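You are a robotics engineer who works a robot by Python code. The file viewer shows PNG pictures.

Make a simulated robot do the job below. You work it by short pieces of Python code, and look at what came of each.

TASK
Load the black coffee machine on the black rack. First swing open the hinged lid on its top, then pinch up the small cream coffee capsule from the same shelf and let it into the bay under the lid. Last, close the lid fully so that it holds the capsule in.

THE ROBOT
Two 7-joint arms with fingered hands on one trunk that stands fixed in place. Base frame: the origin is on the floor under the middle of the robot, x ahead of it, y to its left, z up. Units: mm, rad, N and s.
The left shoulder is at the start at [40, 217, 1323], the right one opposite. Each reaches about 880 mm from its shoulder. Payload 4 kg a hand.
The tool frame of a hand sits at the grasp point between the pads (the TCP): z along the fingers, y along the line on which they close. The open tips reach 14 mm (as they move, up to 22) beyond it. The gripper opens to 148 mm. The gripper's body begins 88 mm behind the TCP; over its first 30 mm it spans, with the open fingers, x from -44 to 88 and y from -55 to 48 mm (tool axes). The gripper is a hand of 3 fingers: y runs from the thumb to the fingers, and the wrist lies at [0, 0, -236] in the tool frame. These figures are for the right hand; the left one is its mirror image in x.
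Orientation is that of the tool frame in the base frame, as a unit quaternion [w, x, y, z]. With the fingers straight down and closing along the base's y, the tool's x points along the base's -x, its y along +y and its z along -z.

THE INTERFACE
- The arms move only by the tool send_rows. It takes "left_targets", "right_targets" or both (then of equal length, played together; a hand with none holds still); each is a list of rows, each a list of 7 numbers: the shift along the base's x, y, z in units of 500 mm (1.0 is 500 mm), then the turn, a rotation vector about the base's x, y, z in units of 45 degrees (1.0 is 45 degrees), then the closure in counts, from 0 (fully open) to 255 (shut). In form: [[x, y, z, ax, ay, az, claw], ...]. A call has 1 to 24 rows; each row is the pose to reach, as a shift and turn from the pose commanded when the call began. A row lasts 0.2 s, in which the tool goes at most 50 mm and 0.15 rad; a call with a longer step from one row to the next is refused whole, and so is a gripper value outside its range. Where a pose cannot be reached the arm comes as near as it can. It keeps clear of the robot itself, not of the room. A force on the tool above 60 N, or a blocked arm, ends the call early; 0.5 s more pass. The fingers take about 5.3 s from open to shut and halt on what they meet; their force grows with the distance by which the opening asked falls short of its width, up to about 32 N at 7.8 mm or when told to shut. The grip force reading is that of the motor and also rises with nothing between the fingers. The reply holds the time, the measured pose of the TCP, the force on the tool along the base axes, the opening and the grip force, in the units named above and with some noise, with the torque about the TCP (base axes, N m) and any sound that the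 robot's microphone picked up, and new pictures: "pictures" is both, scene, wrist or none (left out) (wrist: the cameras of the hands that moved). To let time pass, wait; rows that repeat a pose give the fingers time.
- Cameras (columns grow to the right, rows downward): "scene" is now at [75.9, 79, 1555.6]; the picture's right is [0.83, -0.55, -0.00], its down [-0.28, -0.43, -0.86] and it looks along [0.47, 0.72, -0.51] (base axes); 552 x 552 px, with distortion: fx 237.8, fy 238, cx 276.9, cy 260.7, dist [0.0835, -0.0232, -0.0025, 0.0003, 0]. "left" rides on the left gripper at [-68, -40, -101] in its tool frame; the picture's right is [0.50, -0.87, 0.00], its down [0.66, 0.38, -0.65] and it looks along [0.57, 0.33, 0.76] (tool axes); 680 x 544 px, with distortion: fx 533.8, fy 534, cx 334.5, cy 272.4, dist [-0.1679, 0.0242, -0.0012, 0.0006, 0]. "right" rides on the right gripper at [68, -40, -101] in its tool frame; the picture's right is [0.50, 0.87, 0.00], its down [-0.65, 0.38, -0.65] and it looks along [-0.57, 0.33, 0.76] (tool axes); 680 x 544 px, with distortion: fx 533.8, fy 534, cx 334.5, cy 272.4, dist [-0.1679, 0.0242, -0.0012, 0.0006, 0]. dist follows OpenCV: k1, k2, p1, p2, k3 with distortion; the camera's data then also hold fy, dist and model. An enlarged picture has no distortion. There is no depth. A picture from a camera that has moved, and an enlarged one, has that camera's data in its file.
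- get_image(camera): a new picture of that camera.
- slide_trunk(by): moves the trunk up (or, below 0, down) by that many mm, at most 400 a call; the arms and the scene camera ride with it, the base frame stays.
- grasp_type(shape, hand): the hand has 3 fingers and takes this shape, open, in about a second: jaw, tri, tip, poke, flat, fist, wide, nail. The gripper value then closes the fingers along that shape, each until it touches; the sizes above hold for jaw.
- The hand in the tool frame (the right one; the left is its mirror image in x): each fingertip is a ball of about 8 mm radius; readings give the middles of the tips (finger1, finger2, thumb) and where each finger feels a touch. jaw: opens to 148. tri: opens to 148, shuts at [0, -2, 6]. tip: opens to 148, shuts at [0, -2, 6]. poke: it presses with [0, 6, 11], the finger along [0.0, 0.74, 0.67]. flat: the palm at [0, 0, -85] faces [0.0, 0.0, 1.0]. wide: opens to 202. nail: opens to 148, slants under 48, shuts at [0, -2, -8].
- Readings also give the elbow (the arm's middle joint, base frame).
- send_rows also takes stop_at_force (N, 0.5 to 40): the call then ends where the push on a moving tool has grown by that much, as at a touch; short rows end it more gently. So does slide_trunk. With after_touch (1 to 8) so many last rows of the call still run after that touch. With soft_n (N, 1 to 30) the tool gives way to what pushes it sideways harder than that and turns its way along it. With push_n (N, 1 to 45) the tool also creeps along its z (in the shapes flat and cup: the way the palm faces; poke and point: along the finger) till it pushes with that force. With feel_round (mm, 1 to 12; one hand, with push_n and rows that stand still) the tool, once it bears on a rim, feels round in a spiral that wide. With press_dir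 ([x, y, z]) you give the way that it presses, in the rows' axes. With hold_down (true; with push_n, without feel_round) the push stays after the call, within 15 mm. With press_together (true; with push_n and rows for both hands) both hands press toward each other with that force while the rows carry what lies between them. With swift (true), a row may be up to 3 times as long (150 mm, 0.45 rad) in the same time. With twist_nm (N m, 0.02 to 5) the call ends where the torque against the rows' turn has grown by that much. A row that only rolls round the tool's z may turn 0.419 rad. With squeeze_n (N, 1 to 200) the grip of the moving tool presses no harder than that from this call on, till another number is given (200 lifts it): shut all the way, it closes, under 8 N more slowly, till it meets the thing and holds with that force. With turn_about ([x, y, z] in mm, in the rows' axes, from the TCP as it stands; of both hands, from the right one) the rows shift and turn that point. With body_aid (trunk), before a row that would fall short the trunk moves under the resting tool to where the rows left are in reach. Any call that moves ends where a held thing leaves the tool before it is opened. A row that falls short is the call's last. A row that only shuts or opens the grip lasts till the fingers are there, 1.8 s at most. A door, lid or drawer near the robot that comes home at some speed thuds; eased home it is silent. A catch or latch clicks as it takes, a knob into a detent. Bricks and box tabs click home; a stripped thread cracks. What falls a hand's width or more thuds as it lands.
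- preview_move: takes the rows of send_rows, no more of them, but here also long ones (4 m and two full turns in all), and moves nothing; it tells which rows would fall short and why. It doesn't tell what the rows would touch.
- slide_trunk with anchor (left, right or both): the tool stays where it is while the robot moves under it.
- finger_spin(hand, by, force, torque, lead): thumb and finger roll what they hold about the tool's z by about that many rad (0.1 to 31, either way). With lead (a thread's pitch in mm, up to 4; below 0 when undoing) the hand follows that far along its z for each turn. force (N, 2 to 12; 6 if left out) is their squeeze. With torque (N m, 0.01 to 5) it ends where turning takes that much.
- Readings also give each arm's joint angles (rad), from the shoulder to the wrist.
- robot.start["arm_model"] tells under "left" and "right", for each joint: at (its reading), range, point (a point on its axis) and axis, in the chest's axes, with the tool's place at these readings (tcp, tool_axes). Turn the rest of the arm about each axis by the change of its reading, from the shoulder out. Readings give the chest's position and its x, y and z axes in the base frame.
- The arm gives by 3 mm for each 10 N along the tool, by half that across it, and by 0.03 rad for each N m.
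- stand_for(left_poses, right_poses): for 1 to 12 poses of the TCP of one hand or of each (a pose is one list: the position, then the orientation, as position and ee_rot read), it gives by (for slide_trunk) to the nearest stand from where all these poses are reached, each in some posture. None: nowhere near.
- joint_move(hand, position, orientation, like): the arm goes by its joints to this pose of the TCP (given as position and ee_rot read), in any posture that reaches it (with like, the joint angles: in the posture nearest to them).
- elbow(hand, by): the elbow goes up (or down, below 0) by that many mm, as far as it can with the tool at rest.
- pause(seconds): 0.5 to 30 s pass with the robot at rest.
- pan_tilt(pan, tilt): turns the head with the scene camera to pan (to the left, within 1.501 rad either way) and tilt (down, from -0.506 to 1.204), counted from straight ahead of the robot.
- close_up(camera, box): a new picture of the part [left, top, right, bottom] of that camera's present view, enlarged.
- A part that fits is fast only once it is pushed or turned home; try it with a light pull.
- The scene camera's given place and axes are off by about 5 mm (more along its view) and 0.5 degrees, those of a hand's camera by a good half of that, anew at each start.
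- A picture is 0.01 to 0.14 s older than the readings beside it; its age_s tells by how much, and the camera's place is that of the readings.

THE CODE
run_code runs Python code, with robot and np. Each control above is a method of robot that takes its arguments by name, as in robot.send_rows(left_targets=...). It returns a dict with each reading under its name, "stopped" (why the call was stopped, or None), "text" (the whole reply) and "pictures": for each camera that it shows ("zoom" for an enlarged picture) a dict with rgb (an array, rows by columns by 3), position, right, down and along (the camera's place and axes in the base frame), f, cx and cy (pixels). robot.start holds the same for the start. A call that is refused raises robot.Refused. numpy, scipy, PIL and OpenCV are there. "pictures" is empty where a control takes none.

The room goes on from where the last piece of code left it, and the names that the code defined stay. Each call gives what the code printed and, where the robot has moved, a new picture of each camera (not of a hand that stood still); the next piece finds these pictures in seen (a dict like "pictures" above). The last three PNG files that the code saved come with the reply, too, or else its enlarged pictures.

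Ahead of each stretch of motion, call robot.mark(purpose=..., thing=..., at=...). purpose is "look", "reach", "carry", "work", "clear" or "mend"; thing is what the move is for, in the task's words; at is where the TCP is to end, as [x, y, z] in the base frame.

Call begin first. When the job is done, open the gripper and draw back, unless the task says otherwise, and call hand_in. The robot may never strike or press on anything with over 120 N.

Request:
begin()

```text
The code runs in /workdir/runs/start0.
clock: 0.0
left_position: [286.4, 352.8, 1580.5]
left_ee_rot: [0.001, -0.001, 1.0, -0.001]
left_ft_force: [0.1, 0.0, 0.6]
left_torque: [-0.02, -0.03, 0.0]
left_gripper_width: 148.0
left_gripper_force: 0.0
left_shape: jaw
left_fingertips: [[-70.6, 40.7, 6.7], [71.0, 41.1, 5.9], [0.5, -81.5, 5.4]]
left_joint angles: [2.813, -0.264, 1.82, 1.21, -0.85, 2.857, 2.33]
left_elbow: [162.6, 150.3, 1661.4]
right_position: [313.2, 31.4, 1579.4]
right_ee_rot: [0.0, 0.0, 1.0, 0.0]
right_ft_force: [0.0, -0.5, -0.4]
right_torque: [0.02, 0.01, -0.02]
right_gripper_width: 148.0
right_gripper_force: 0.1
right_shape: jaw
right_fingertips: [[71.2, 40.9, 5.9], [-70.8, 41.2, 6.6], [0.4, -81.8, 5.9]]
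right_joint angles: [2.831, -0.103, -2.072, 0.831, -1.52, 2.829, 1.243]
right_elbow: [163.4, -150.1, 1663.1]
trunk travel left (down, up): [-493.0, 12.0]
chest position: [3.5, 0.5, 1321.9]
chest axes: [[1.0, 0.0, -0.0029], [0.0, 1.0, -0.0008], [0.0029, 0.0008, 1.0]]
head pan, tilt: [0.986, 0.536]
at 0 s; pictures: scene, right, left
```

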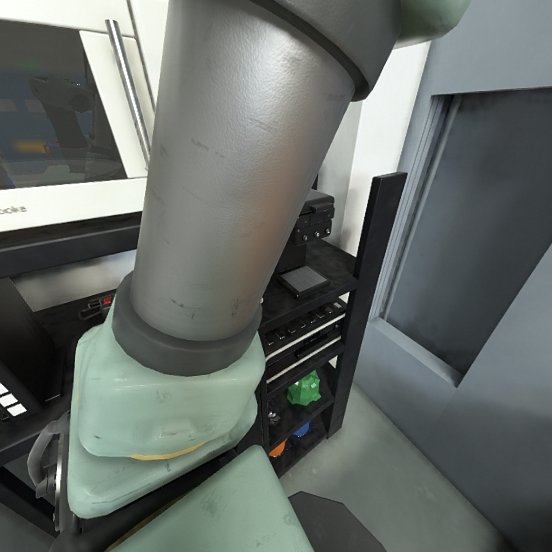

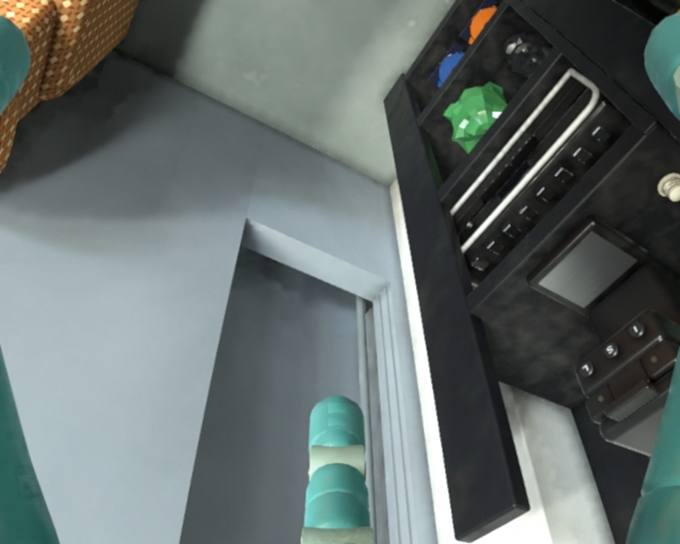

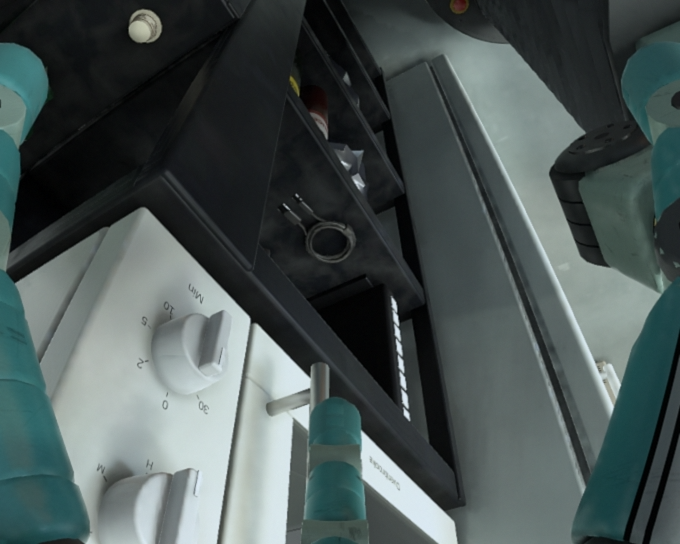

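```python
import json
from PIL import Image
s=robot.start
print(s.keys())
print(json.dumps(s['arm_model'],default=str))
for k,p in s['pictures'].items():
    print(k,{a:b for a,b in p.items() if a!='rgb'})
for k,p in s['pictures'].items():
    im=Image.fromarray(p['rgb']); 
    a=(np.asarray(im)/255.)**0.6*255
    Image.fromarray(a.astype('uint8')).resize((im.width*2,im.height*2),Image.LANCZOS).save(f's_{k}.png')
```

```text
dict_keys(['stopped', 'text', 'clock', 'left_position', 'left_ee_rot', 'left_ft_force', 'left_torque', 'left_gripper_width', 'left_gripper_force', 'left_shape', 'left_fingertips', 'left_joint angles', 'left_elbow', 'right_position', 'right_ee_rot', 'right_ft_force', 'right_torque', 'right_gripper_width', 'right_gripper_force', 'right_shape', 'right_fingertips', 'right_joint angles', 'right_elbow', 'trunk travel left (down, up)', 'chest position', 'chest axes', 'head pan, tilt', 'pictures', 'arm_model'])
{"left": {"at": [2.81277, -0.26389, 1.8209, 1.20969, -0.85085, 2.85641, 2.32967], "range": [[-1.15192, 2.96706], [-0.40143, 2.56563], [-2.56563, 2.56563], [0.03491, 2.51327], [-2.86234, 2.86234], [-2.86234, 2.86234], [-3.00197, 3.00197]], "point": [[36.2, 145.3, 1.0], [36.2, 215.4, 1.1], [70.1, 186.8, 101.3], [158.6, 148.0, 339.9], [199.9, 200.3, 406.0], [276.3, 348.1, 495.4], [276.6, 348.2, 440.4]], "axis": [[0.0, -1.0, -0.0008], [-0.9473, -0.0003, 0.3203], [-0.3092, 0.2616, -0.9143], [-0.8972, 0.2387, 0.3717], [-0.4043, -0.7825, -0.4736], [-0.5987, -0.6295, 0.4952], [-0.006, -0.0022, 1.0]], "slides": [false, false, false, false, false, false, false], "tcp": [277.7, 348.6, 259.8], "tool_axes": [[-1.0, -0.0002, -0.006], [-0.0002, 1.0, 0.0022], [0.006, 0.0022, -1.0]]}, "right": {"at": [2.8304, -0.10297, -2.07223, 0.83095, -1.52088, 2.829, 1.24215], "range":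 [[-1.15192, 2.96706], [-0.40143, 2.56563], [-2.56563, 2.56563], [0.03491, 2.51327], [-2.86234, 2.86234], [-2.86234, 2.86234], [-3.00197, 3.00197]], "point": [[36.2, -147.5, 0.8], [36.2, -217.7, 0.7], [69.3, -206.5, 104.6], [159.4, -154.2, 340.0], [203.8, -106.2, 407.4], [302.3, 28.5, 495.8], [302.6, 28.6, 440.8]], "axis": [[0.0, -1.0, -0.0008], [0.9528, 0.0003, -0.3035], [0.3019, 0.102, 0.9479], [-0.8505, 0.478, 0.2194], [0.5216, 0.7131, 0.4684], [0.2825, 0.8208, -0.4964], [0.0065, 0.0023, -1.0]], "slides": [false, false, false, false, false, false, false], "tcp": [303.8, 29.0, 260.1], "tool_axes": [[-1.0, -0.0002, -0.0065], [-0.0002, 1.0, 0.0023], [0.0065, 0.0023, -1.0]]}}
scene {'position': array([  75.9,   79. , 1555.6]), 'right': array([ 0.834 , -0.5518, -0.0019]), 'down': array([-0.2845, -0.427 , -0.8583]), 'along': array([ 0.4728,  0.7164, -0.5131]), 'f': 237.8, 'cx': 276.9, 'cy': 260.7, 'fy': 238.0, 'dist': array([ 0.0835, -0.0232, -0.0025,  0.0003,  0.    ]), 'model': 'radial', 'age_s': 0.049}
right {'position': array([ 244.1,   -7.8, 1681.4]), 'right': array([-0.4999,  0.8661,  0.0012]), 'down': array([0.6555, 0.3775, 0.6542]), 'along': array([ 0.5661,  0.3277, -0.7564]), 'f': 533.8, 'cx': 334.5, 'cy': 272.4, 'fy': 534.0, 'dist': array([-0.1679,  0.0242, -0.0012,  0.0006,  0.    ]), 'model': 'radial', 'age_s': 0.028}
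left {'position': array([ 355.7,  313.6, 1679.8]), 'right': array([-0.5005, -0.8657, -0.002 ]), 'down': array([-0.6563,  0.3779,  0.6529]), 'along': array([-0.5646,  0.3281, -0.7573]), 'f': 533.8, 'cx': 334.5, 'cy': 272.4, 'fy': 534.0, 'dist': array([-0.1679,  0.0242, -0.0012,  0.0006,  0.    ]), 'model': 'radial', 'age_s': 0.032}
at 0 s; pictures: s_scene.png, s_right.png, s_left.png
```

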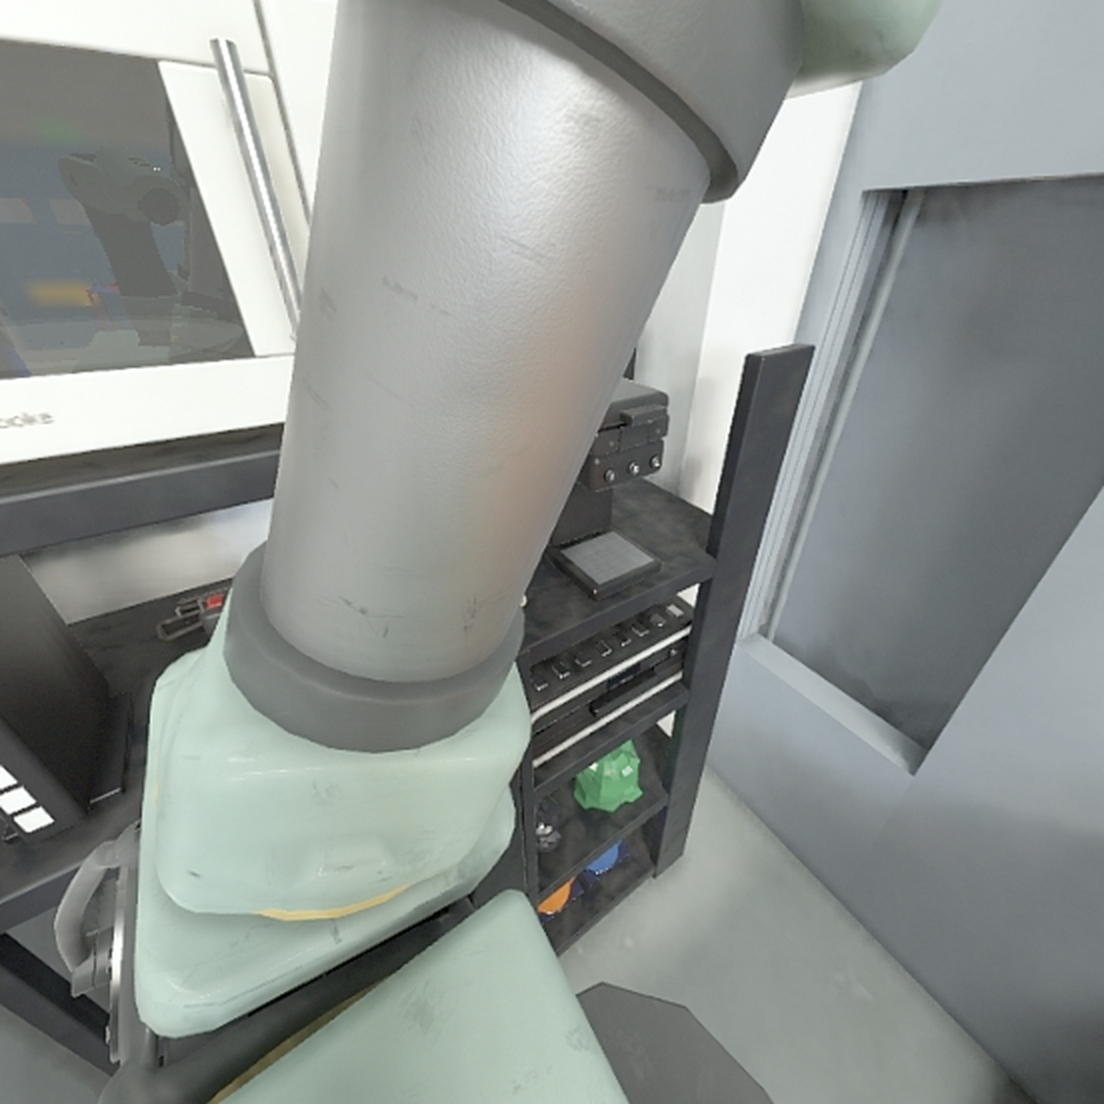

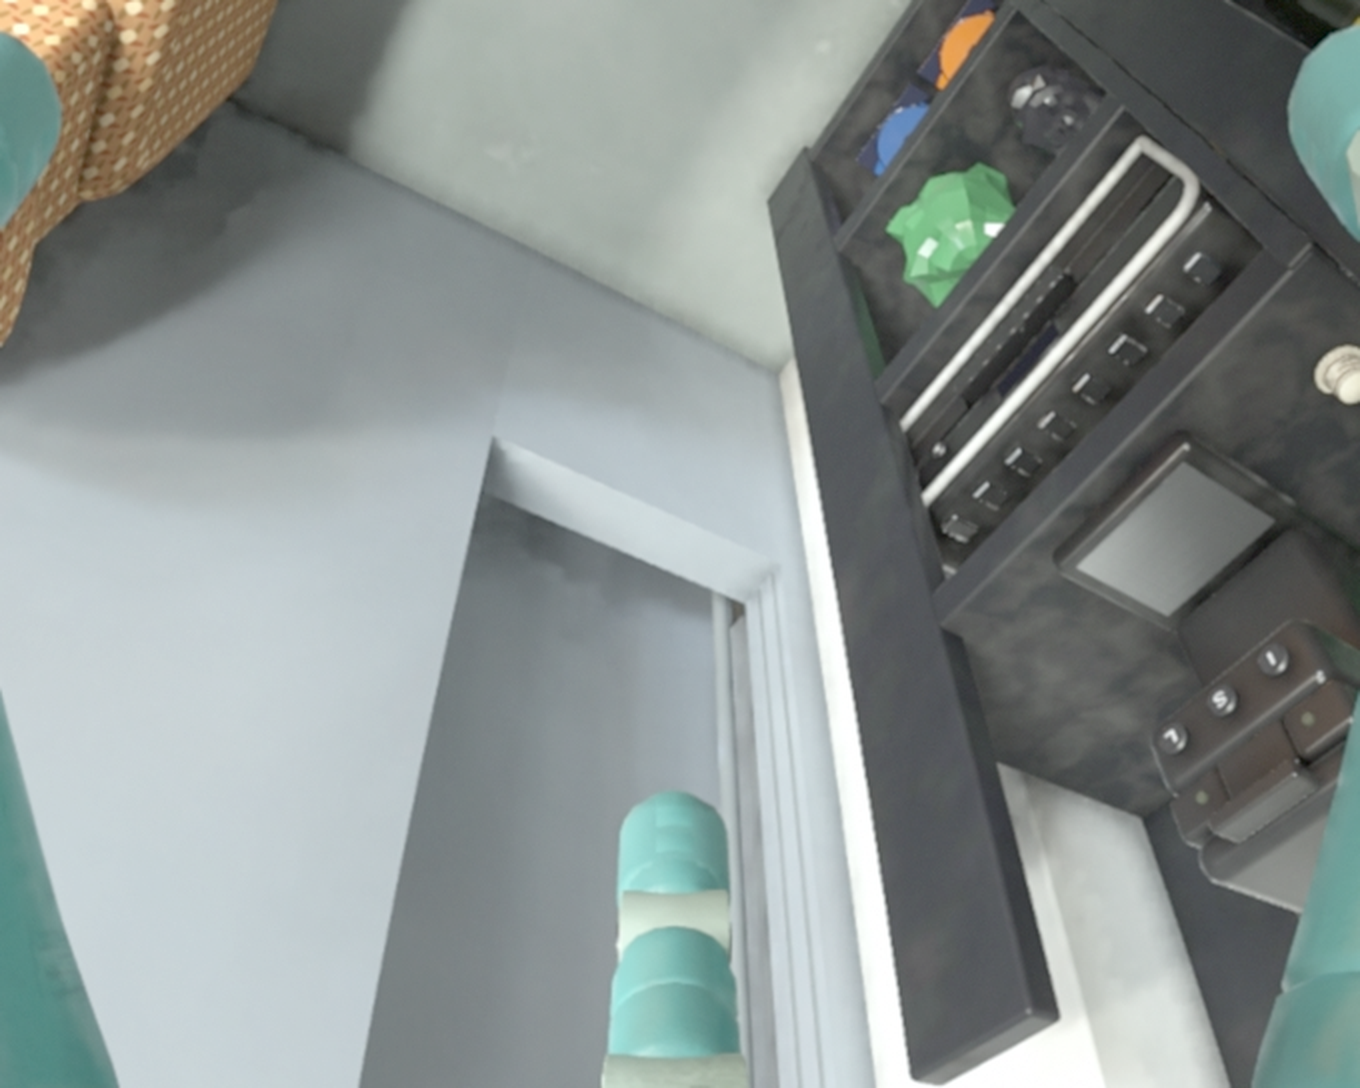

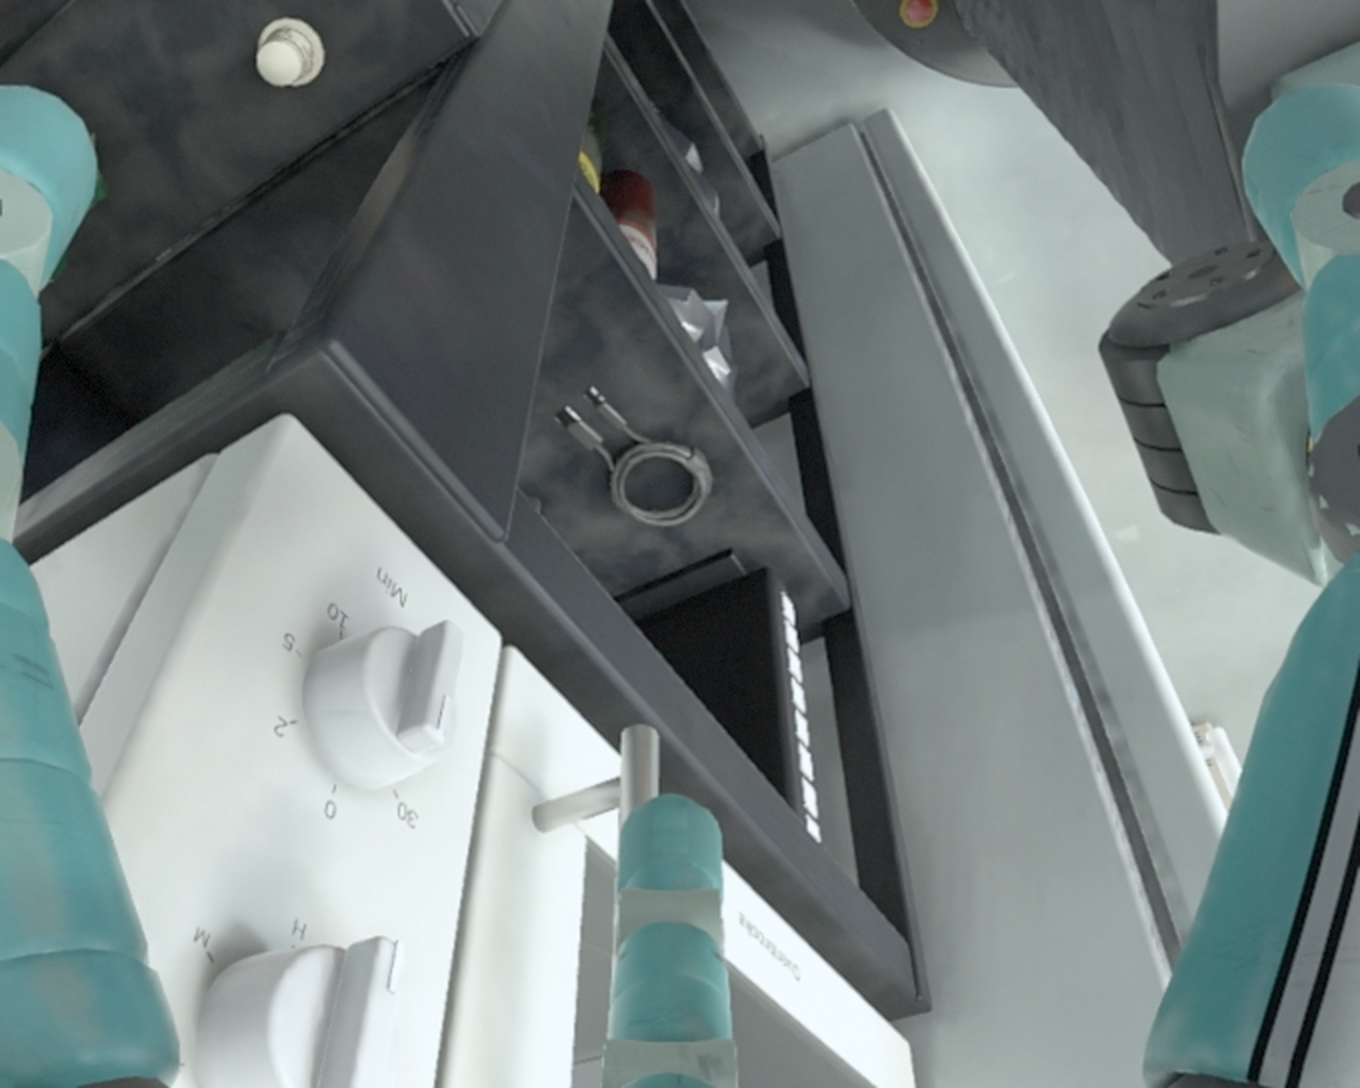

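```python
import cv2
from scipy.spatial.transform import Rotation as Rot
np.set_printoptions(precision=3,suppress=True,linewidth=150)
def Kof(p): return np.array([[p['f'],0,p['cx']],[0,p.get('fy',p['f']),p['cy']],[0,0,1.]])
def Rof(p): return np.array([p['right'],p['down'],p['along']]).T
def Dof(p):
    d=p.get('dist'); return np.zeros(5) if d is None else np.array(d,float)
def ray(p,u,v):
    x=cv2.undistortPointsIter(np.array([[[u,v]]],float),Kof(p),Dof(p),None,None,(3,100,1e-10))[0,0]
    d=Rof(p)@np.array([x[0],x[1],1]); return np.array(p['position'],float),d/np.linalg.norm(d)
def proj(p,X):
    X=np.atleast_2d(np.array(X,float)); c=(X-p['position'])@Rof(p)
    return cv2.projectPoints(c,np.zeros(3),np.zeros(3),Kof(p),Dof(p))[0][:,0]
def tri(*obs):
    A=np.zeros((3,3));b=np.zeros(3);rs=[ray(*o) for o in obs]
    for o,d in rs:
        M=np.eye(3)-np.outer(d,d);A+=M;b+=M@o
    X=np.linalg.solve(A,b)
    return X,[round(float(np.linalg.norm(np.cross(X-o,d))),1) for o,d in rs]
def onplane(p,u,v,val,ax=2):
    o,d=ray(p,u,v); return o+d*(val-o[ax])/d[ax]
def save(p,name,g=0.6,sc=1):
    a=(p['rgb']/255.)**g*255; im=Image.fromarray(a.astype('uint8'))
    if sc!=1: im=im.resize((int(im.width*sc),int(im.height*sc)),Image.LANCZOS)
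    im.save(name)
S0,R0,L0=[s['pictures'][k] for k in('scene','right','left')]
print('capsule top',tri((R0,676,194),(L0,140,31.5)))
print('btn I',tri((R0,636.5,329.5),(S0,305,237.5)))
print('btn S',tri((R0,610.5,350),(S0,317,234)))
print('btn L',tri((R0,585.5,369),(S0,328.5,231)))
print('tray FL',tri((R0,592,231),(S0,299,292.5)))
print('tray FR',tri((R0,538,283),(S0,325.5,279.5)))
print('tray BR',tri((R0,584,307),(S0,306,265.5)))
print('tray BL',tri((R0,637,260),(S0,280.5,275.5)))
print('post top',tri((R0,460,540),(S0,407,172.5)),tri((R0,528,509),(S0,373,177)))
print('shelf corner',tri((R0,470,311),(S0,358,280)))
Z={}
for k,box in (('right',[500,270,680,450]),('scene',[255,170,385,310]),('left',[105,0,185,64])):
    r=robot.close_up(camera=k,box=box); Z[k]=r['pictures']['zoom']; save(Z[k],f'z_{k}.png'); print(Z[k]['rgb'].shape)
```

```text
capsule top (array([ 323.631,  574.026, 1104.559]), [2.1, 2.1])
btn I (array([ 436.518,  496.138, 1296.564]), [0.2, 0.2])
btn S (array([ 475.696,  495.466, 1296.647]), [0.1, 0.1])
btn L (array([ 514.975,  494.58 , 1296.141]), [0.7, 0.7])
tray FL (array([ 422.321,  490.61 , 1131.137]), [0.3, 0.3])
tray FR (array([ 530.278,  495.6  , 1129.013]), [1.5, 1.5])
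tray BR (array([ 525.698,  585.304, 1136.163]), [0.1, 0.1])
tray BL (array([ 419.712,  580.484, 1139.478]), [0.6, 0.6])
post top (array([ 742.654,  459.391, 1421.815]), [2.7, 2.7]) (array([ 648.988,  489.909, 1415.968]), [0.1, 0.1])
shelf corner (array([ 636.751,  459.09 , 1108.809]), [0.2, 0.2])
(545, 680, 3)
(552, 552, 3)
(545, 680, 3)
at 0 s; pictures: z_right.png, z_scene.png, z_left.png
```

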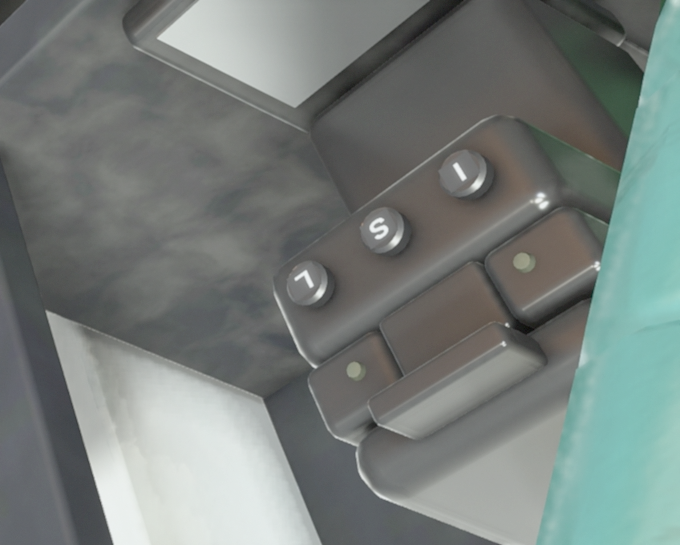

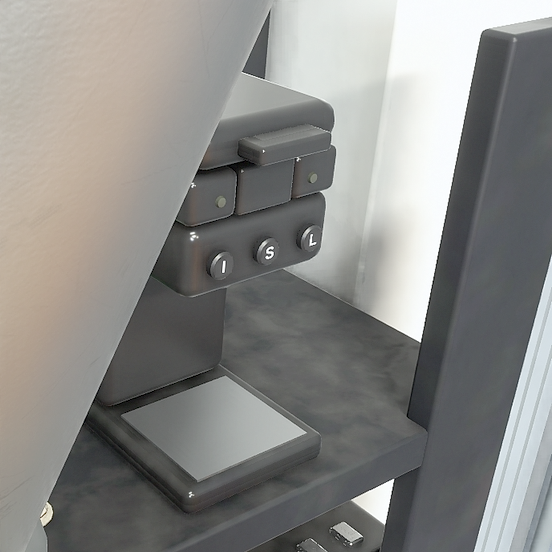

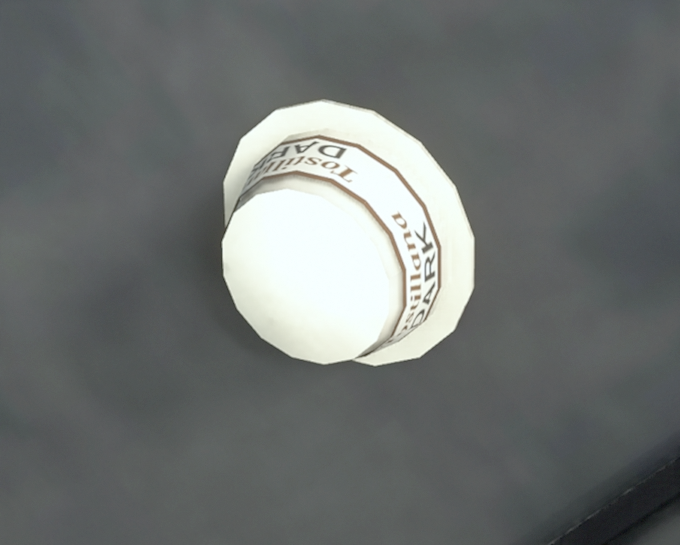

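```python
zr,zs,zl=Z['right'],Z['scene'],Z['left']
for n,a,b in [('I',(460,173),(223,267)),('S',(379,229),(269,253)),('L',(305,279),(314,239)),('lampL',(522,262),(221,202)),('lampR',(353,370),(313,178)),
 ('tab top front L',(505,344),(260,152)),('tab top front R',(383,421),(330,132)),('tab bottom front L',(495,323),(261,166)),('tab top back L',(540,362),(240,141)),('tab top back R',(415,438),(312,125)),
 ('tray BR',(296,107),(227,376)),('tray FR',(159,37),(307,433)),('lid top FR',(385,495),(322,101)),('shelf BR',(264,397),(283,270))]:
    print(n,tri((zr,*a),(zs,*b)))
r=robot.close_up(camera='right',box=[620,163,680,211]); Z['rc']=r['pictures']['zoom']; save(Z['rc'],'z1.png',1)
r=robot.close_up(camera='scene',box=[240,275,290,325]); Z['sc']=r['pictures']['zoom']; save(Z['sc'],'z2.png',0.8)
save(zl,'z3.png',1.3)
```

```text
I (array([ 437.352,  494.314, 1295.982]), [1.0, 1.0])
S (array([ 475.942,  494.097, 1295.859]), [0.9, 0.9])
L (array([ 511.297,  489.448, 1298.716]), [0.8, 0.8])
lampL (array([ 437.206,  499.937, 1337.82 ]), [0.9, 0.9])
lampR (array([ 515.23 ,  500.45 , 1337.147]), [0.9, 0.9])
tab top front L (array([ 450.589,  483.245, 1371.777]), [0.9, 0.9])
tab top front R (array([ 500.432,  476.593, 1376.77 ]), [0.8, 0.8])
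tab bottom front L (array([ 448.668,  479.69 , 1364.977]), [1.3, 1.3])
tab top back L (array([ 450.376,  501.067, 1373.384]), [0.6, 0.6])
tab top back R (array([ 501.465,  493.787, 1377.182]), [1.6, 1.6])
tray BR (array([ 524.373,  580.523, 1139.875]), [1.6, 1.6])
tray FR (array([ 525.447,  486.528, 1136.859]), [0.9, 0.9])
lid top FR (array([ 532.226,  515.192, 1380.252]), [0.7, 0.7])
shelf BR (array([ 689.616,  705.293, 1160.533]), [18.9, 18.9])
at 0 s; pictures: z1.png, z2.png, z3.png
```

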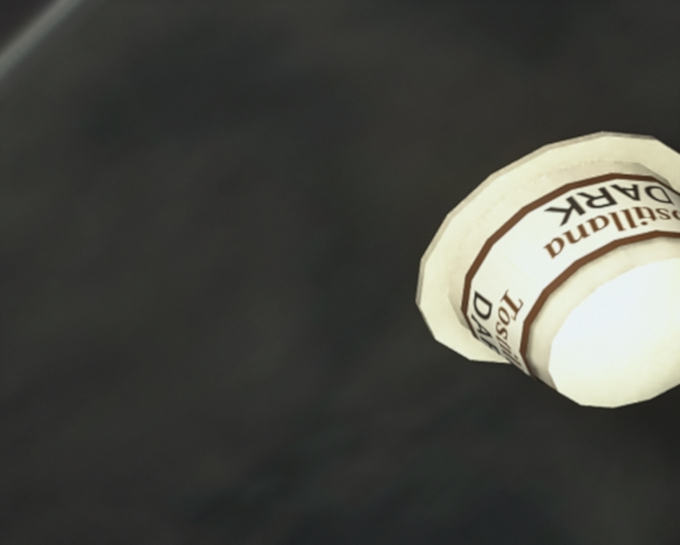

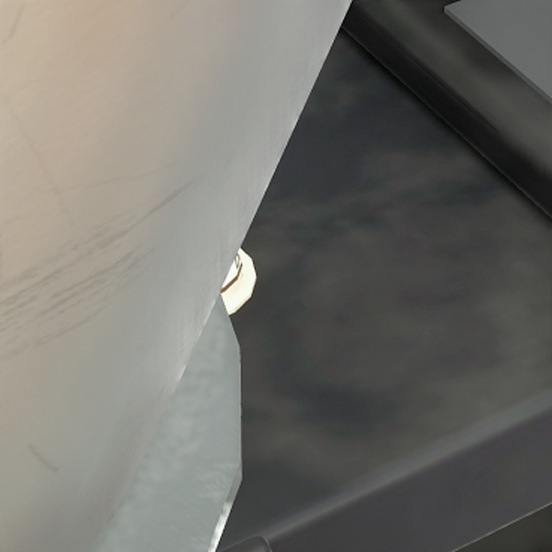

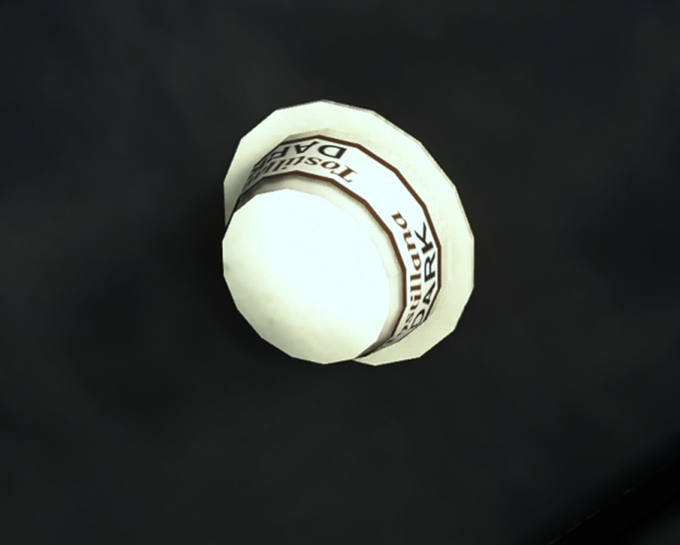

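```python
rc,sc=Z['rc'],Z['sc']
print('top',tri((rc,636,333),(zl,306,276)))
print('flange c',tri((rc,557,247),(zl,349,233)))
print('K',tri((rc,549,213),(zl,428,228)))
for z in (1100,1110,1120):
    pts=np.array([onplane(zl,u,v,z) for u,v in [(323,99),(275,109),(240,139),(223,184),(374,112),(421,143),(456,186),(475,237),(473,287),(454,329),(419,358),(376,366)]])
    pr=np.array([onplane(rc,u,v,z) for u,v in [(417,302),(420,260),(446,214),(492,174),(547,144),(604,131),(653,136),(434,340),(470,360)]])
    ps=np.array([onplane(sc,u,v,z) for u,v in [(252,258),(256,277),(251,297),(232,314)]])
    def circ(P):
        A=np.c_[2*P[:,:2],np.ones(len(P))]; b=(P[:,:2]**2).sum(1); x=np.linalg.lstsq(A,b,rcond=None)[0]; return x[:2],np.sqrt(x[2]+x[0]**2+x[1]**2)
    print(z,circ(pts),circ(pr),ps[:,:2].round(0).tolist())
print('shelf FL corner',tri((R0,656,123),(L0,238,18)), onplane(R0,656,123,1112), onplane(L0,238,18,1112),onplane(L0,30,171,1112),onplane(sc,268,540,1112))
print('shelf BR',onplane(zr,264,397,1112),onplane(zs,283,270,1112),onplane(zr,47,312,1112))
print('mw handle bottom',tri((L0,320,366),(S0,149,171)))
for y in (440,460,480,500):
    print(y,'panel top R',onplane(L0,165,171,y,1),'L',onplane(L0,252,271,y,1),'mw corner',onplane(L0,143,207,y,1),'knob',onplane(L0,218,340,y,1), 'shelf scene',onplane(S0,135,228,y,1), onplane(S0,0,251,y,1))
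```

```text
top (array([ 323.092,  575.161, 1104.383]), [3.0, 3.0])
flange c (array([ 322.884,  575.57 , 1081.561]), [3.3, 3.3])
K (array([ 318.363,  560.597, 1091.133]), [2.9, 2.9])
1100 (array([326.661, 566.315]), np.float64(18.077722046418803)) (array([317.597, 559.412]), np.float64(18.410242805809222)) [[342.0, 558.0], [339.0, 551.0], [334.0, 545.0], [326.0, 542.0]]
1110 (array([327.162, 561.956]), np.float64(17.765929668942416)) (array([316.333, 549.656]), np.float64(18.093589162773426)) [[336.0, 548.0], [333.0, 540.0], [328.0, 534.0], [321.0, 531.0]]
1120 (array([327.662, 557.597]), np.float64(17.4541372914561)) (array([315.069, 539.9  ]), np.float64(17.776935519745845)) [[330.0, 537.0], [327.0, 530.0], [322.0, 524.0], [315.0, 521.0]]
shelf FL corner (array([ 272.995,  483.831, 1077.702]), [3.5, 3.5]) [ 268.334  457.447 1112.   ] [ 280.843  472.953 1112.   ] [ 275.247  812.267 1112.   ] [ 287.557  458.009 1112.   ]
shelf BR [ 744.321  807.781 1112.   ] [ 740.917  744.072 1112.   ] [ 746.648  618.094 1112.   ]
mw handle bottom (array([ 130.025,  452.878, 1480.58 ]), [13.4, 13.4])
440 panel top R [ 291.049  440.    1471.557] L [ 222.805  440.    1471.999] mw corner [ 292.83   440.    1502.961] knob [ 235.867  440.    1529.903] shelf scene [  84.472  440.    1424.271] [ -39.962  440.    1425.573]
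460 panel top R [ 280.819  460.    1438.607] L [ 201.778  460.    1439.119] mw corner [ 282.883  460.    1474.981] knob [ 216.906  460.    1506.185] shelf scene [  84.947  460.    1416.995] [ -46.381  460.    1418.369]
480 panel top R [ 270.59   480.    1405.657] L [ 180.75   480.    1406.239] mw corner [ 272.935  480.    1447.   ] knob [ 197.945  480.    1482.467] shelf scene [  85.422  480.    1409.719] [ -52.8    480.    1411.166]
500 panel top R [ 260.36   500.    1372.707] L [ 159.722  500.    1373.359] mw corner [ 262.987  500.    1419.019] knob [ 178.984  500.    1458.749] shelf scene [  85.897  500.    1402.443] [ -59.219  500.    1403.962]
at 0 s; pictures: none, as the robot has not moved
```

```python
AM=s['arm_model']['left']
q0=np.array(AM['at']);QP=np.array(AM['point']);QA=np.array(AM['axis']);QA=QA/np.linalg.norm(QA,axis=1)[:,None];QR=np.array(AM['range'])
last=s
def fk(q,ch=None):
    C=np.array(last['chest position'] if ch is None else ch);CA=np.array(last['chest axes']).T
    R=np.eye(3);t=np.zeros(3);pts=[]
    for i in range(7):
        pts.append(R@QP[i]+t)
        Ri=Rot.from_rotvec(QA[i]*(q[i]-q0[i])).as_matrix()
        t=R@(QP[i]-Ri@QP[i])+t;R=R@Ri
    return C+CA@(R@np.array(AM['tcp'])+t),CA@R@np.array(AM['tool_axes']).T,np.array([C+CA@p for p in pts])
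print(fk(q0))
def Q2R(q): return Rot.from_quat([q[1],q[2],q[3],q[0]])
def R2Q(R): q=R.as_quat(); return [q[3],q[0],q[1],q[2]]
DOWN=Q2R([0,0,1,0])
def ori(th,yaw,roll=0): return Rot.from_euler('z',yaw,degrees=True)*Rot.from_euler('x',th,degrees=True)*Rot.from_euler('z',roll,degrees=True)*DOWN
cmdP=np.array(s['left_position']);cmdR=Q2R(s['left_ee_rot'])
def mkrows(poses,P=None,R=None):
    P=cmdP if P is None else P;R=cmdR if R is None else R
    return [list(map(float,np.r_[(np.array(p)-P)/500,(r*R.inv()).as_rotvec()/(np.pi/4),g])) for p,r,g in poses]
def seg(P0,Ra,P1,Rb,g0,g1,n):
    dv=(Rb*Ra.inv()).as_rotvec()
    return [(np.array(P0)+(np.array(P1)-np.array(P0))*t,Rot.from_rotvec(dv*t)*Ra,g0+(g1-g0)*t) for t in np.arange(1,n+1)/n]
ps=seg(cmdP,cmdR,[480,380,1420],ori(60,-20),0,0,10)
r=robot.preview_move(left_targets=mkrows(ps));print(r)
# noise of the camera's given place
for k in ('left','right','scene'):
    A=[robot.get_image(camera=k)['pictures'][k] for i in range(6)]
    print(k,np.array([np.r_[a['position'],a['along']*1000] for a in A]))
```

```text
(array([ 281.953,  349.308, 1580.616]), array([[-1.   , -0.   ,  0.003],
       [-0.   ,  1.   ,  0.001],
       [-0.003,  0.001, -1.   ]]), array([[  39.703,  145.801, 1322.679],
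       [  39.703,  215.901, 1322.723],
       [  73.894,  187.381, 1422.847],
       [ 163.086,  148.772, 1661.222],
       [ 204.577,  201.125, 1727.16 ],
       [ 281.237,  348.996, 1816.22 ],
       [ 281.377,  349.052, 1761.219]]))
{'stopped': None, 'text': "left hand would fall short: row 2, 3, 4, 5, 6, 7, 8, 9, 10 (row 2: the arm would meet the robot's body; short by 17.0 mm and 0.07 rad; another posture of the arm reaches the last pose; with body_aid the robot looks for a place from which the rows are in reach)\nleft fingertips at the last pose, as now bent (base frame): [[554.0, 377.0, 1453.0], [421.0, 425.0, 1453.0], [466.0, 344.0, 1346.0]]", 'left hand would fall short': "row 2, 3, 4, 5, 6, 7, 8, 9, 10 (row 2: the arm would meet the robot's body; short by 17.0 mm and 0.07 rad; another posture of the arm reaches the last pose; with body_aid the robot looks for a place from which the rows are in reach)", 'left fingertips at the last pose, as now bent (base frame)': [[554.0, 377.0, 1453.0], [421.0, 425.0, 1453.0], [466.0, 344.0, 1346.0]], 'pictures': {}}
left [[ 355.7  313.6 1679.8 -564.6  328.1 -757.3]
 [ 355.7  313.6 1679.8 -564.6  328.1 -757.3]
 [ 355.7  313.6 1679.8 -564.6  328.1 -757.3]
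 [ 355.7  313.6 1679.8 -564.6  328.1 -757.3]
 [ 355.7  313.6 1679.8 -564.6  328.1 -757.3]
 [ 355.7  313.6 1679.8 -564.6  328.1 -757.3]]
right [[ 244.1   -7.8 1681.4  566.1  327.7 -756.4]
 [ 244.1   -7.8 1681.4  566.1  327.7 -756.4]
 [ 244.1   -7.8 1681.4  566.1  327.7 -756.4]
 [ 244.1   -7.8 1681.4  566.1  327.7 -756.4]
 [ 244.1   -7.8 1681.4  566.1  327.7 -756.4]
 [ 244.1   -7.8 1681.4  566.1  327.7 -756.4]]
scene [[  75.9   79.  1555.6  472.8  716.4 -513.1]
 [  75.9   79.  1555.6  472.8  716.4 -513.1]
 [  75.9   79.  1555.6  472.8  716.4 -513.1]
 [  75.9   79.  1555.6  472.8  716.4 -513.1]
 [  75.9   79.  1555.6  472.8  716.4 -513.1]
 [  75.9   79.  1555.6  472.8  716.4 -513.1]]
at 0 s; pictures: scene
```

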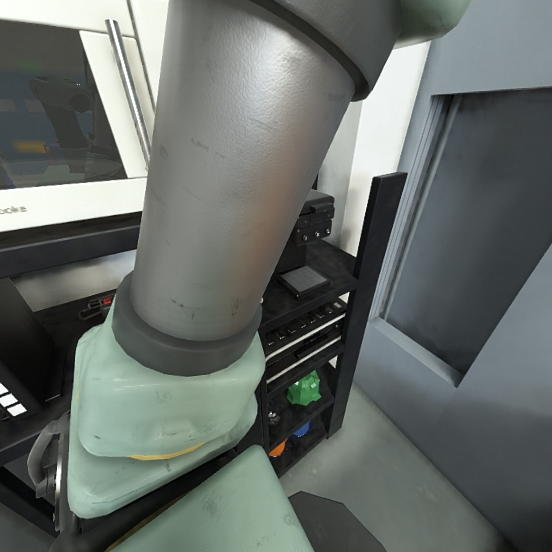

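```python
from scipy.optimize import least_squares
def swivel(pts):
    S,E,W=pts[1],pts[3],pts[5];u=(W-S)/np.linalg.norm(W-S);up=np.array([0,0,1.])-u*u[2];up/=np.linalg.norm(up);rt=np.cross(u,up)
    return np.degrees(np.arctan2((E-S)@rt,(E-S)@up))  # 0 up, +90 right (inward)
def ik(P,R,qi,sw=None,w=0.01):
    Rm=R.as_matrix()
    def f(q):
        p,r,pts=fk(q);e=[p-P,300*Rot.from_matrix(r@Rm.T).as_rotvec(),w*(q-qi)]
        if sw is not None:e.append([((swivel(pts)-sw+180)%360-180)])
        return np.concatenate(e)
    o=least_squares(f,np.clip(qi,QR[:,0]+1e-3,QR[:,1]-1e-3),bounds=(QR[:,0],QR[:,1]),max_nfev=40)
    return o.x,np.linalg.norm(o.fun)
print(swivel(fk(q0)[2]))
keys={'tab':([490,505,1345],ori(60,-25)),'lidend':([490,680,1490],ori(70,-25)),'caps':([326,570,1100],ori(12,20,-50)),'bay':([490,570,1350],ori(12,20,-50))}
for n,(P,R) in keys.items():
    print(n)
    for sw in (-120,-60,-30,0,30,60,90,150):
        for qi in (np.array([2,0,1.8,1.2,-.8,2,2.]),np.array([1,0,0,1.2,0,-2,0.])):
            q,e=ik(np.array(P),R,qi,sw)
            if e<2: print('  ',sw,q.round(2),fk(q)[2][3].round(0),fk(q)[2][5].round(0))
```

```text
50.063617912210375
tab
   30 [ 2.59 -0.24  2.51  2.    1.67 -0.27  2.38] [ 247.  147. 1617.] [ 404.  320. 1463.]
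   30 [ 2.59 -0.24  2.51  2.   -1.61  0.27 -0.9 ] [ 247.  147. 1617.] [ 404.  320. 1463.]
   150 [ 1.2  -0.11  0.48  2.    1.32  2.05  2.2 ] [ 390.  188. 1217.] [ 404.  320. 1463.]
   150 [ 1.2  -0.11  0.48  2.   -0.44 -2.05  0.44] [ 390.  188. 1217.] [ 404.  320. 1463.]
lidend
   -120 [ 1.9   1.17 -1.17  1.54  1.22 -2.26  1.71] [ 194.  542. 1388.] [ 396.  479. 1571.]
   0 [ 2.8   0.24  2.55  1.54  1.74 -0.54  1.86] [ 180.  319. 1645.] [ 396.  479. 1571.]
   0 [ 2.8   0.24  2.55  1.54 -1.68  0.54 -1.56] [ 180.  319. 1645.] [ 396.  479. 1571.]
   60 [ 2.29 -0.09  1.72  1.54  1.36  0.46  2.36] [ 319.  211. 1559.] [ 396.  479. 1571.]
   60 [ 2.29 -0.09  1.72  1.54 -1.55 -0.46 -0.55] [ 319.  211. 1559.] [ 396.  479. 1571.]
   90 [ 1.97 -0.07  1.28  1.54  1.53  0.93  2.27] [ 374.  218. 1474.] [ 396.  479. 1571.]
   90 [ 1.97 -0.07  1.28  1.54 -1.12 -0.93 -0.38] [ 374.  218. 1474.] [ 396.  479. 1571.]
   150 [1.5  0.33 0.48 1.54 1.73 1.84 2.33] [ 382.  347. 1325.] [ 396.  479. 1571.]
   150 [ 1.5   0.33  0.48  1.54 -0.25 -1.84  0.34] [ 382.  347. 1325.] [ 396.  479. 1571.]
caps
   30 [2.27 0.26 2.24 1.89 0.59 0.59 2.6 ] [ 318.  331. 1531.] [ 343.  524. 1330.]
   30 [ 2.27  0.26  2.24  1.89 -2.25 -0.59 -0.24] [ 318.  331. 1531.] [ 343.  524. 1330.]
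   60 [1.94 0.08 1.92 1.89 0.99 1.06 2.08] [ 381.  272. 1445.] [ 343.  524. 1330.]
   60 [ 1.94  0.08  1.92  1.89 -1.58 -1.06 -0.49] [ 381.  272. 1445.] [ 343.  524. 1330.]
   90 [1.58 0.02 1.56 1.89 1.06 1.64 1.8 ] [ 404.  251. 1328.] [ 343.  524. 1330.]
   90 [ 1.58  0.02  1.56  1.89 -1.1  -1.64 -0.36] [ 404.  251. 1328.] [ 343.  524. 1330.]
bay
   30 [ 2.33  0.26  2.25  0.81 -0.29  1.82  2.81] [ 305.  333. 1546.] [ 507.  524. 1580.]
   30 [ 2.33  0.26  2.25  0.81 -2.29 -1.82  0.82] [ 305.  333. 1546.] [ 507.  524. 1580.]
   60 [2.16 0.19 1.79 0.81 0.11 1.98 2.53] [ 337.  312. 1514.] [ 507.  524. 1580.]
   60 [ 2.16  0.19  1.79  0.81 -1.73 -1.98  0.7 ] [ 337.  312. 1514.] [ 507.  524. 1580.]
   90 [1.98 0.19 1.33 0.81 0.38 2.28 2.23] [ 361.  313. 1471.] [ 507.  524. 1580.]
   90 [ 1.98  0.19  1.33  0.81 -1.1  -2.28  0.74] [ 361.  313. 1471.] [ 507.  524. 1580.]
at 0 s; pictures: none, as the robot has not moved
```

```python
def pv(ps,**k):
    r=robot.preview_move(left_targets=mkrows(ps),**k);return r['text'].split('\nleft fingertips')[0]
for P,o in [([460,440,1420],(45,-35)),([460,440,1420],(60,-45)),([450,440,1400],(60,-55)),([460,440,1420],(30,-35)),([480,440,1420],(45,-20)),([480,450,1380],(55,-35)),([460,440,1420],(45,-35,-30)),([460,440,1500],(30,-45))]:
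    ps=seg(cmdP,cmdR,P,ori(*o),0,0,10)
    print(P,o,(np.array(P)-236*ori(*o).as_matrix()[:,2]).round(0),pv(ps))
```

```text
[460, 440, 1420] (45, -35) [ 364.  303. 1587.] left hand would fall short: row 3, 4, 5, 6, 7, 8, 9, 10 (row 3: the arm would meet the robot's body; short by 18.0 mm and 0.07 rad; another posture of the arm reaches the last pose; with body_aid the robot looks for a place from which the rows are in reach)
[460, 440, 1420] (60, -45) [ 315.  295. 1538.] left hand would fall short: row 2, 3, 4, 5, 6, 7, 8, 9, 10 (row 2: the arm would meet the robot's body; short by 17.0 mm and 0.087 rad; another posture of the arm reaches the last pose; with body_aid the robot looks for a place from which the rows are in reach)
[450, 440, 1400] (60, -55) [ 283.  323. 1518.] left hand would fall short: row 2, 3, 4, 5, 6, 7, 8, 9, 10 (row 2: the arm would meet the robot's body; short by 16.0 mm and 0.087 rad; another posture of the arm reaches the last pose; with body_aid the robot looks for a place from which the rows are in reach)
[460, 440, 1420] (30, -35) [ 392.  343. 1624.] every row is in reach
[480, 440, 1420] (45, -20) [ 423.  283. 1587.] left hand would fall short: row 3, 4, 5, 6, 7, 8, 9, 10 (row 3: the arm would meet the robot's body; short by 28.0 mm and 0.087 rad; another posture of the arm reaches the last pose; with body_aid the robot looks for a place from which the rows are in reach)
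[480, 450, 1380] (55, -35) [ 369.  292. 1515.] left hand would fall short: row 2, 3, 4, 5, 6, 7, 8, 9, 10 (row 2: the arm would meet the robot's body; short by 19.0 mm and 0.07 rad; another posture of the arm reaches the last pose; with body_aid the robot looks for a place from which the rows are in reach)
[460, 440, 1420] (45, -35, -30) [ 364.  303. 1587.] left hand would fall short: row 4 (row 4: the arm would meet the robot's body; short by 24.0 mm and 0.14 rad; another posture of the arm reaches the last pose; with body_aid the robot looks for a place from which the rows are in reach)
[460, 440, 1500] (30, -45) [ 377.  357. 1704.] every row is in reach
at 0 s; pictures: scene
```

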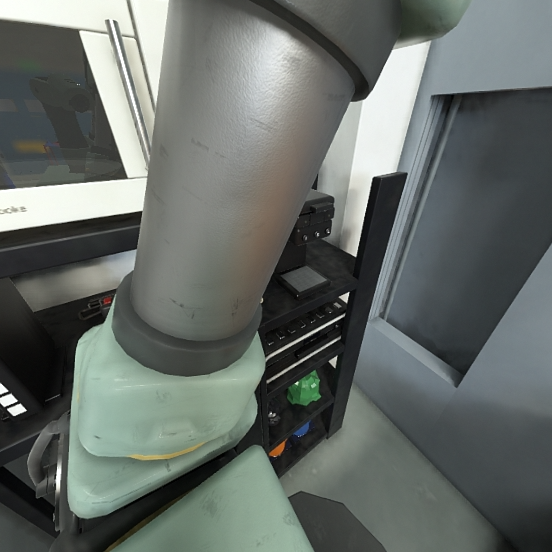

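```python
def show(r):
    global last
    last=r
    for k in ('stopped','clock','left_position','left_ee_rot','left_ft_force','left_torque','left_gripper_width','left_gripper_force','left_fingertips','left_joint angles','left_elbow','chest position'):
        print(k,r.get(k))
    for k in r:
        if k not in s and k!='pictures': print('  *',k,r[k])
robot.mark(purpose='reach',thing='hinged lid of the coffee machine',at=[460,440,1400])
r=robot.grasp_type(shape='poke',hand='left');show(r)
```

```text
stopped None
clock 1.6
left_position [286.1, 353.0, 1580.2]
left_ee_rot [0.001, -0.001, 1.0, -0.001]
left_ft_force [0.0, -0.7, 0.4]
left_torque [0.01, -0.02, -0.01]
left_gripper_width 0.0
left_gripper_force 0.1
left_fingertips [[-15.6, 9.2, -31.2], [14.8, 8.9, -30.2], [0.1, 3.2, 4.5]]
left_joint angles [2.813, -0.264, 1.82, 1.211, -0.852, 2.855, 2.33]
left_elbow [164.5, 150.9, 1662.7]
chest position [3.5, 0.5, 1321.9]
at 2 s; pictures: scene, left
```

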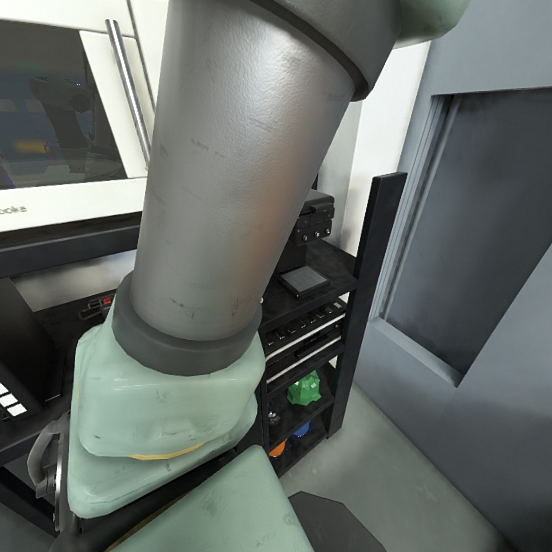

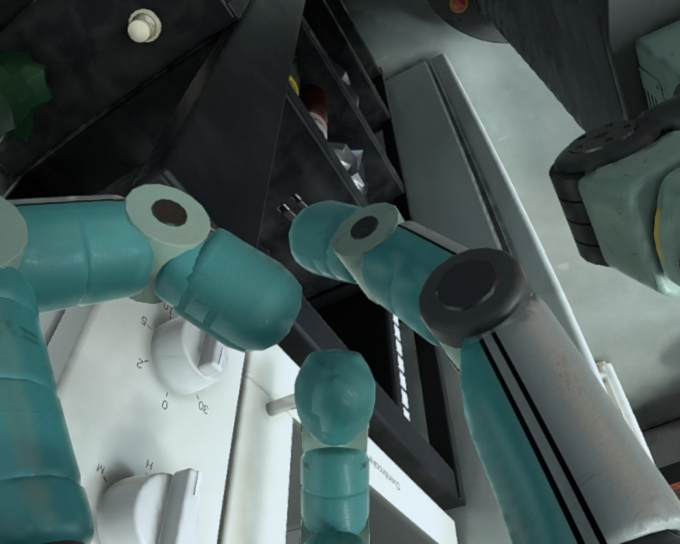

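```python
L1=seen['left']
Rt=Q2R(last['left_ee_rot']).as_matrix();Pt=np.array(last['left_position'])
def toolray(p,u,v,Rt,Pt):
    o,d=ray(p,u,v);return Rt.T@(o-Pt),Rt.T@d
def onfinger(az,u,v,off,p=L1):
    o,d=toolray(p,u,v,Rt,Pt);a=np.radians(az);e=np.array([np.cos(a),np.sin(a),0]);n=np.array([-np.sin(a),np.cos(a),0])
    if n@o<0:n=-n
    X=o+d*(off-n@o)/(n@d);return round(X@e,1),round(X[2],1),round(np.linalg.norm(X-o),1)
print('near distal joint',onfinger(150,168,212,8),'edge',onfinger(150,160,184,8),onfinger(150,126,200,8),'tip',onfinger(150,255,305,0),'prox',onfinger(150,-15,230,9))
print('thumb distal joint',onfinger(-90,365,227,8),'mid joint',onfinger(-90,465,285,10),'edge',onfinger(-90,500,250,10),'tip',onfinger(-90,325,235,0),'prox',onfinger(-90,570,540,9))
print(toolray(L1,334.5,272.4,Rt,Pt))
print(proj(L1,Pt+np.array(last['left_fingertips'])@Rt.T))
print('green',onplane(L1,45,70,1110),onplane(L1,20,135,1110),onplane(L1,0,55,1110))
```

```text
near distal joint (np.float64(39.9), np.float64(-21.5), np.float64(98.6)) edge (np.float64(43.3), np.float64(-14.7), np.float64(104.1)) (np.float64(47.4), np.float64(-23.1), np.float64(97.6)) tip (np.float64(18.4), np.float64(-27.0), np.float64(102.1)) prox (np.float64(62.9), np.float64(-43.1), np.float64(85.0))
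thumb distal joint (np.float64(11.1), np.float64(-6.6), np.float64(114.7)) mid joint (np.float64(28.8), np.float64(-36.7), np.float64(86.9)) edge (np.float64(35.9), np.float64(-32.1), np.float64(89.6)) tip (np.float64(-3.9), np.float64(9.8), np.float64(136.3)) prox (np.float64(33.1), np.float64(-78.4), np.float64(64.3))
(array([-69.52 , -39.437, -99.083]), array([0.566, 0.33 , 0.755]))
[[253.846 322.108]
 [337.515 401.423]
 [327.433 247.109]]
green [ 355.255  692.991 1110.   ] [ 316.574  784.132 1110.   ] [ 400.348  726.133 1110.   ]
at 2 s; pictures: none, as the robot has not moved
```

```python
CAMP=np.array([-68,-40,-101.]);CAMR=np.array([[0.5,-0.866,0],[0.655,0.378,-0.654],[0.566,0.327,0.756]]).T
def vcam(P,R):
    M=R.as_matrix();A=M@CAMR
    return dict(L0,position=np.array(P)+M@CAMP,right=A[:,0],down=A[:,1],along=A[:,2])
mp=[[495,503,1358],[430,525,1372],[555,525,1372],[430,680,1372],[555,680,1372],[495,515,1280],[326,570,1100]]
def smooth(way,n):
    # way: list of (P,R,g); spline through them
    from scipy.interpolate import CubicSpline
    from scipy.spatial.transform import RotationSpline
    d=[0]
    for a,b in zip(way,way[1:]): d.append(d[-1]+max(np.linalg.norm(np.array(b[0])-a[0])/50,(b[1]*a[1].inv()).magnitude()/0.15,1e-3))
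    d=np.array(d);t=np.linspace(0,d[-1],n+1)[1:]
    cp=CubicSpline(d,np.array([w[0] for w in way],float),bc_type='natural');rs=RotationSpline(d,Rot.concatenate([w[1] for w in way]))
    return [(cp(x),rs(x),float(np.interp(x,d,[w[2] for w in way]))) for x in t]
def steps(ps):
    a=[(cmdP,cmdR,0)]+ps
    return round(max(np.linalg.norm(y[0]-x[0]) for x,y in zip(a,a[1:])),1),round(max((y[1]*x[1].inv()).magnitude() for x,y in zip(a,a[1:])),3)
PB,RB=np.array([475,450,1345.]),ori(70,-35,-85)
for PA,oa in [([440,410,1480],(35,-35,-60)),([440,430,1510],(30,-35,-55)),([450,440,1510],(35,-35,-55)),([450,440,1490],(40,-35,-55))]:
    RA=ori(*oa)
    ps=seg(cmdP,cmdR,PA,RA,0,0,13)+seg(PA,RA,PB,RB,0,0,8)
    print(PA,oa,steps(ps),pv(ps));print(proj(vcam(PA,RA),mp).round(0).tolist())
print(proj(vcam(PB,RB),mp).round(0).tolist())
```

```text
[440, 410, 1480] (35, -35, -60) (np.float64(18.1), 0.134) left hand would fall short: row 16, 17, 18, 19, 20, 21 (row 16: the arm would meet the robot's body; short by 15.0 mm and 0.087 rad; another posture of the arm reaches the last pose; with body_aid the robot looks for a place from which the rows are in reach)
[[350.0, 76.0], [492.0, 80.0], [285.0, 149.0], [565.0, 189.0], [408.0, 222.0], [360.0, -26.0], [600.0, -243.0]]
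[440, 430, 1510] (30, -35, -55) (np.float64(21.2), 0.126) left hand would fall short: row 17, 18, 19, 20, 21 (row 17: the arm would meet the robot's body; short by 11.0 mm and 0.052 rad; another posture of the arm reaches the last pose; with body_aid the robot looks for a place from which the rows are in reach)
[[327.0, 37.0], [465.0, 44.0], [258.0, 114.0], [533.0, 186.0], [376.0, 217.0], [344.0, -46.0], [582.0, -213.0]]
[450, 440, 1510] (35, -35, -55) (np.float64(20.9), 0.128) left hand would fall short: row 15, 17, 18, 19, 20, 21 (row 15: the arm would meet the robot's body; short by 20.0 mm and 0.087 rad; another posture of the arm reaches the last pose; with body_aid the robot looks for a place from which the rows are in reach)
[[336.0, -13.0], [486.0, -3.0], [262.0, 70.0], [550.0, 147.0], [385.0, 177.0], [354.0, -103.0], [613.0, -282.0]]
[450, 440, 1490] (40, -35, -55) (np.float64(18.4), 0.13) left hand would fall short: row 16, 17, 18, 19, 20, 21 (row 16: the arm would meet the robot's body; short by 7.0 mm and 0.035 rad; another posture of the arm reaches the last pose; with body_aid the robot looks for a place from which the rows are in reach)
[[337.0, -9.0], [497.0, 8.0], [259.0, 73.0], [558.0, 146.0], [388.0, 168.0], [357.0, -116.0], [651.0, -336.0]]
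[[410.0, 211.0], [635.0, 197.0], [346.0, 236.0], [705.0, 76.0], [497.0, 126.0], [340.0, -22.0], [14533867.0, -53849097.0]]
at 2 s; pictures: scene
```

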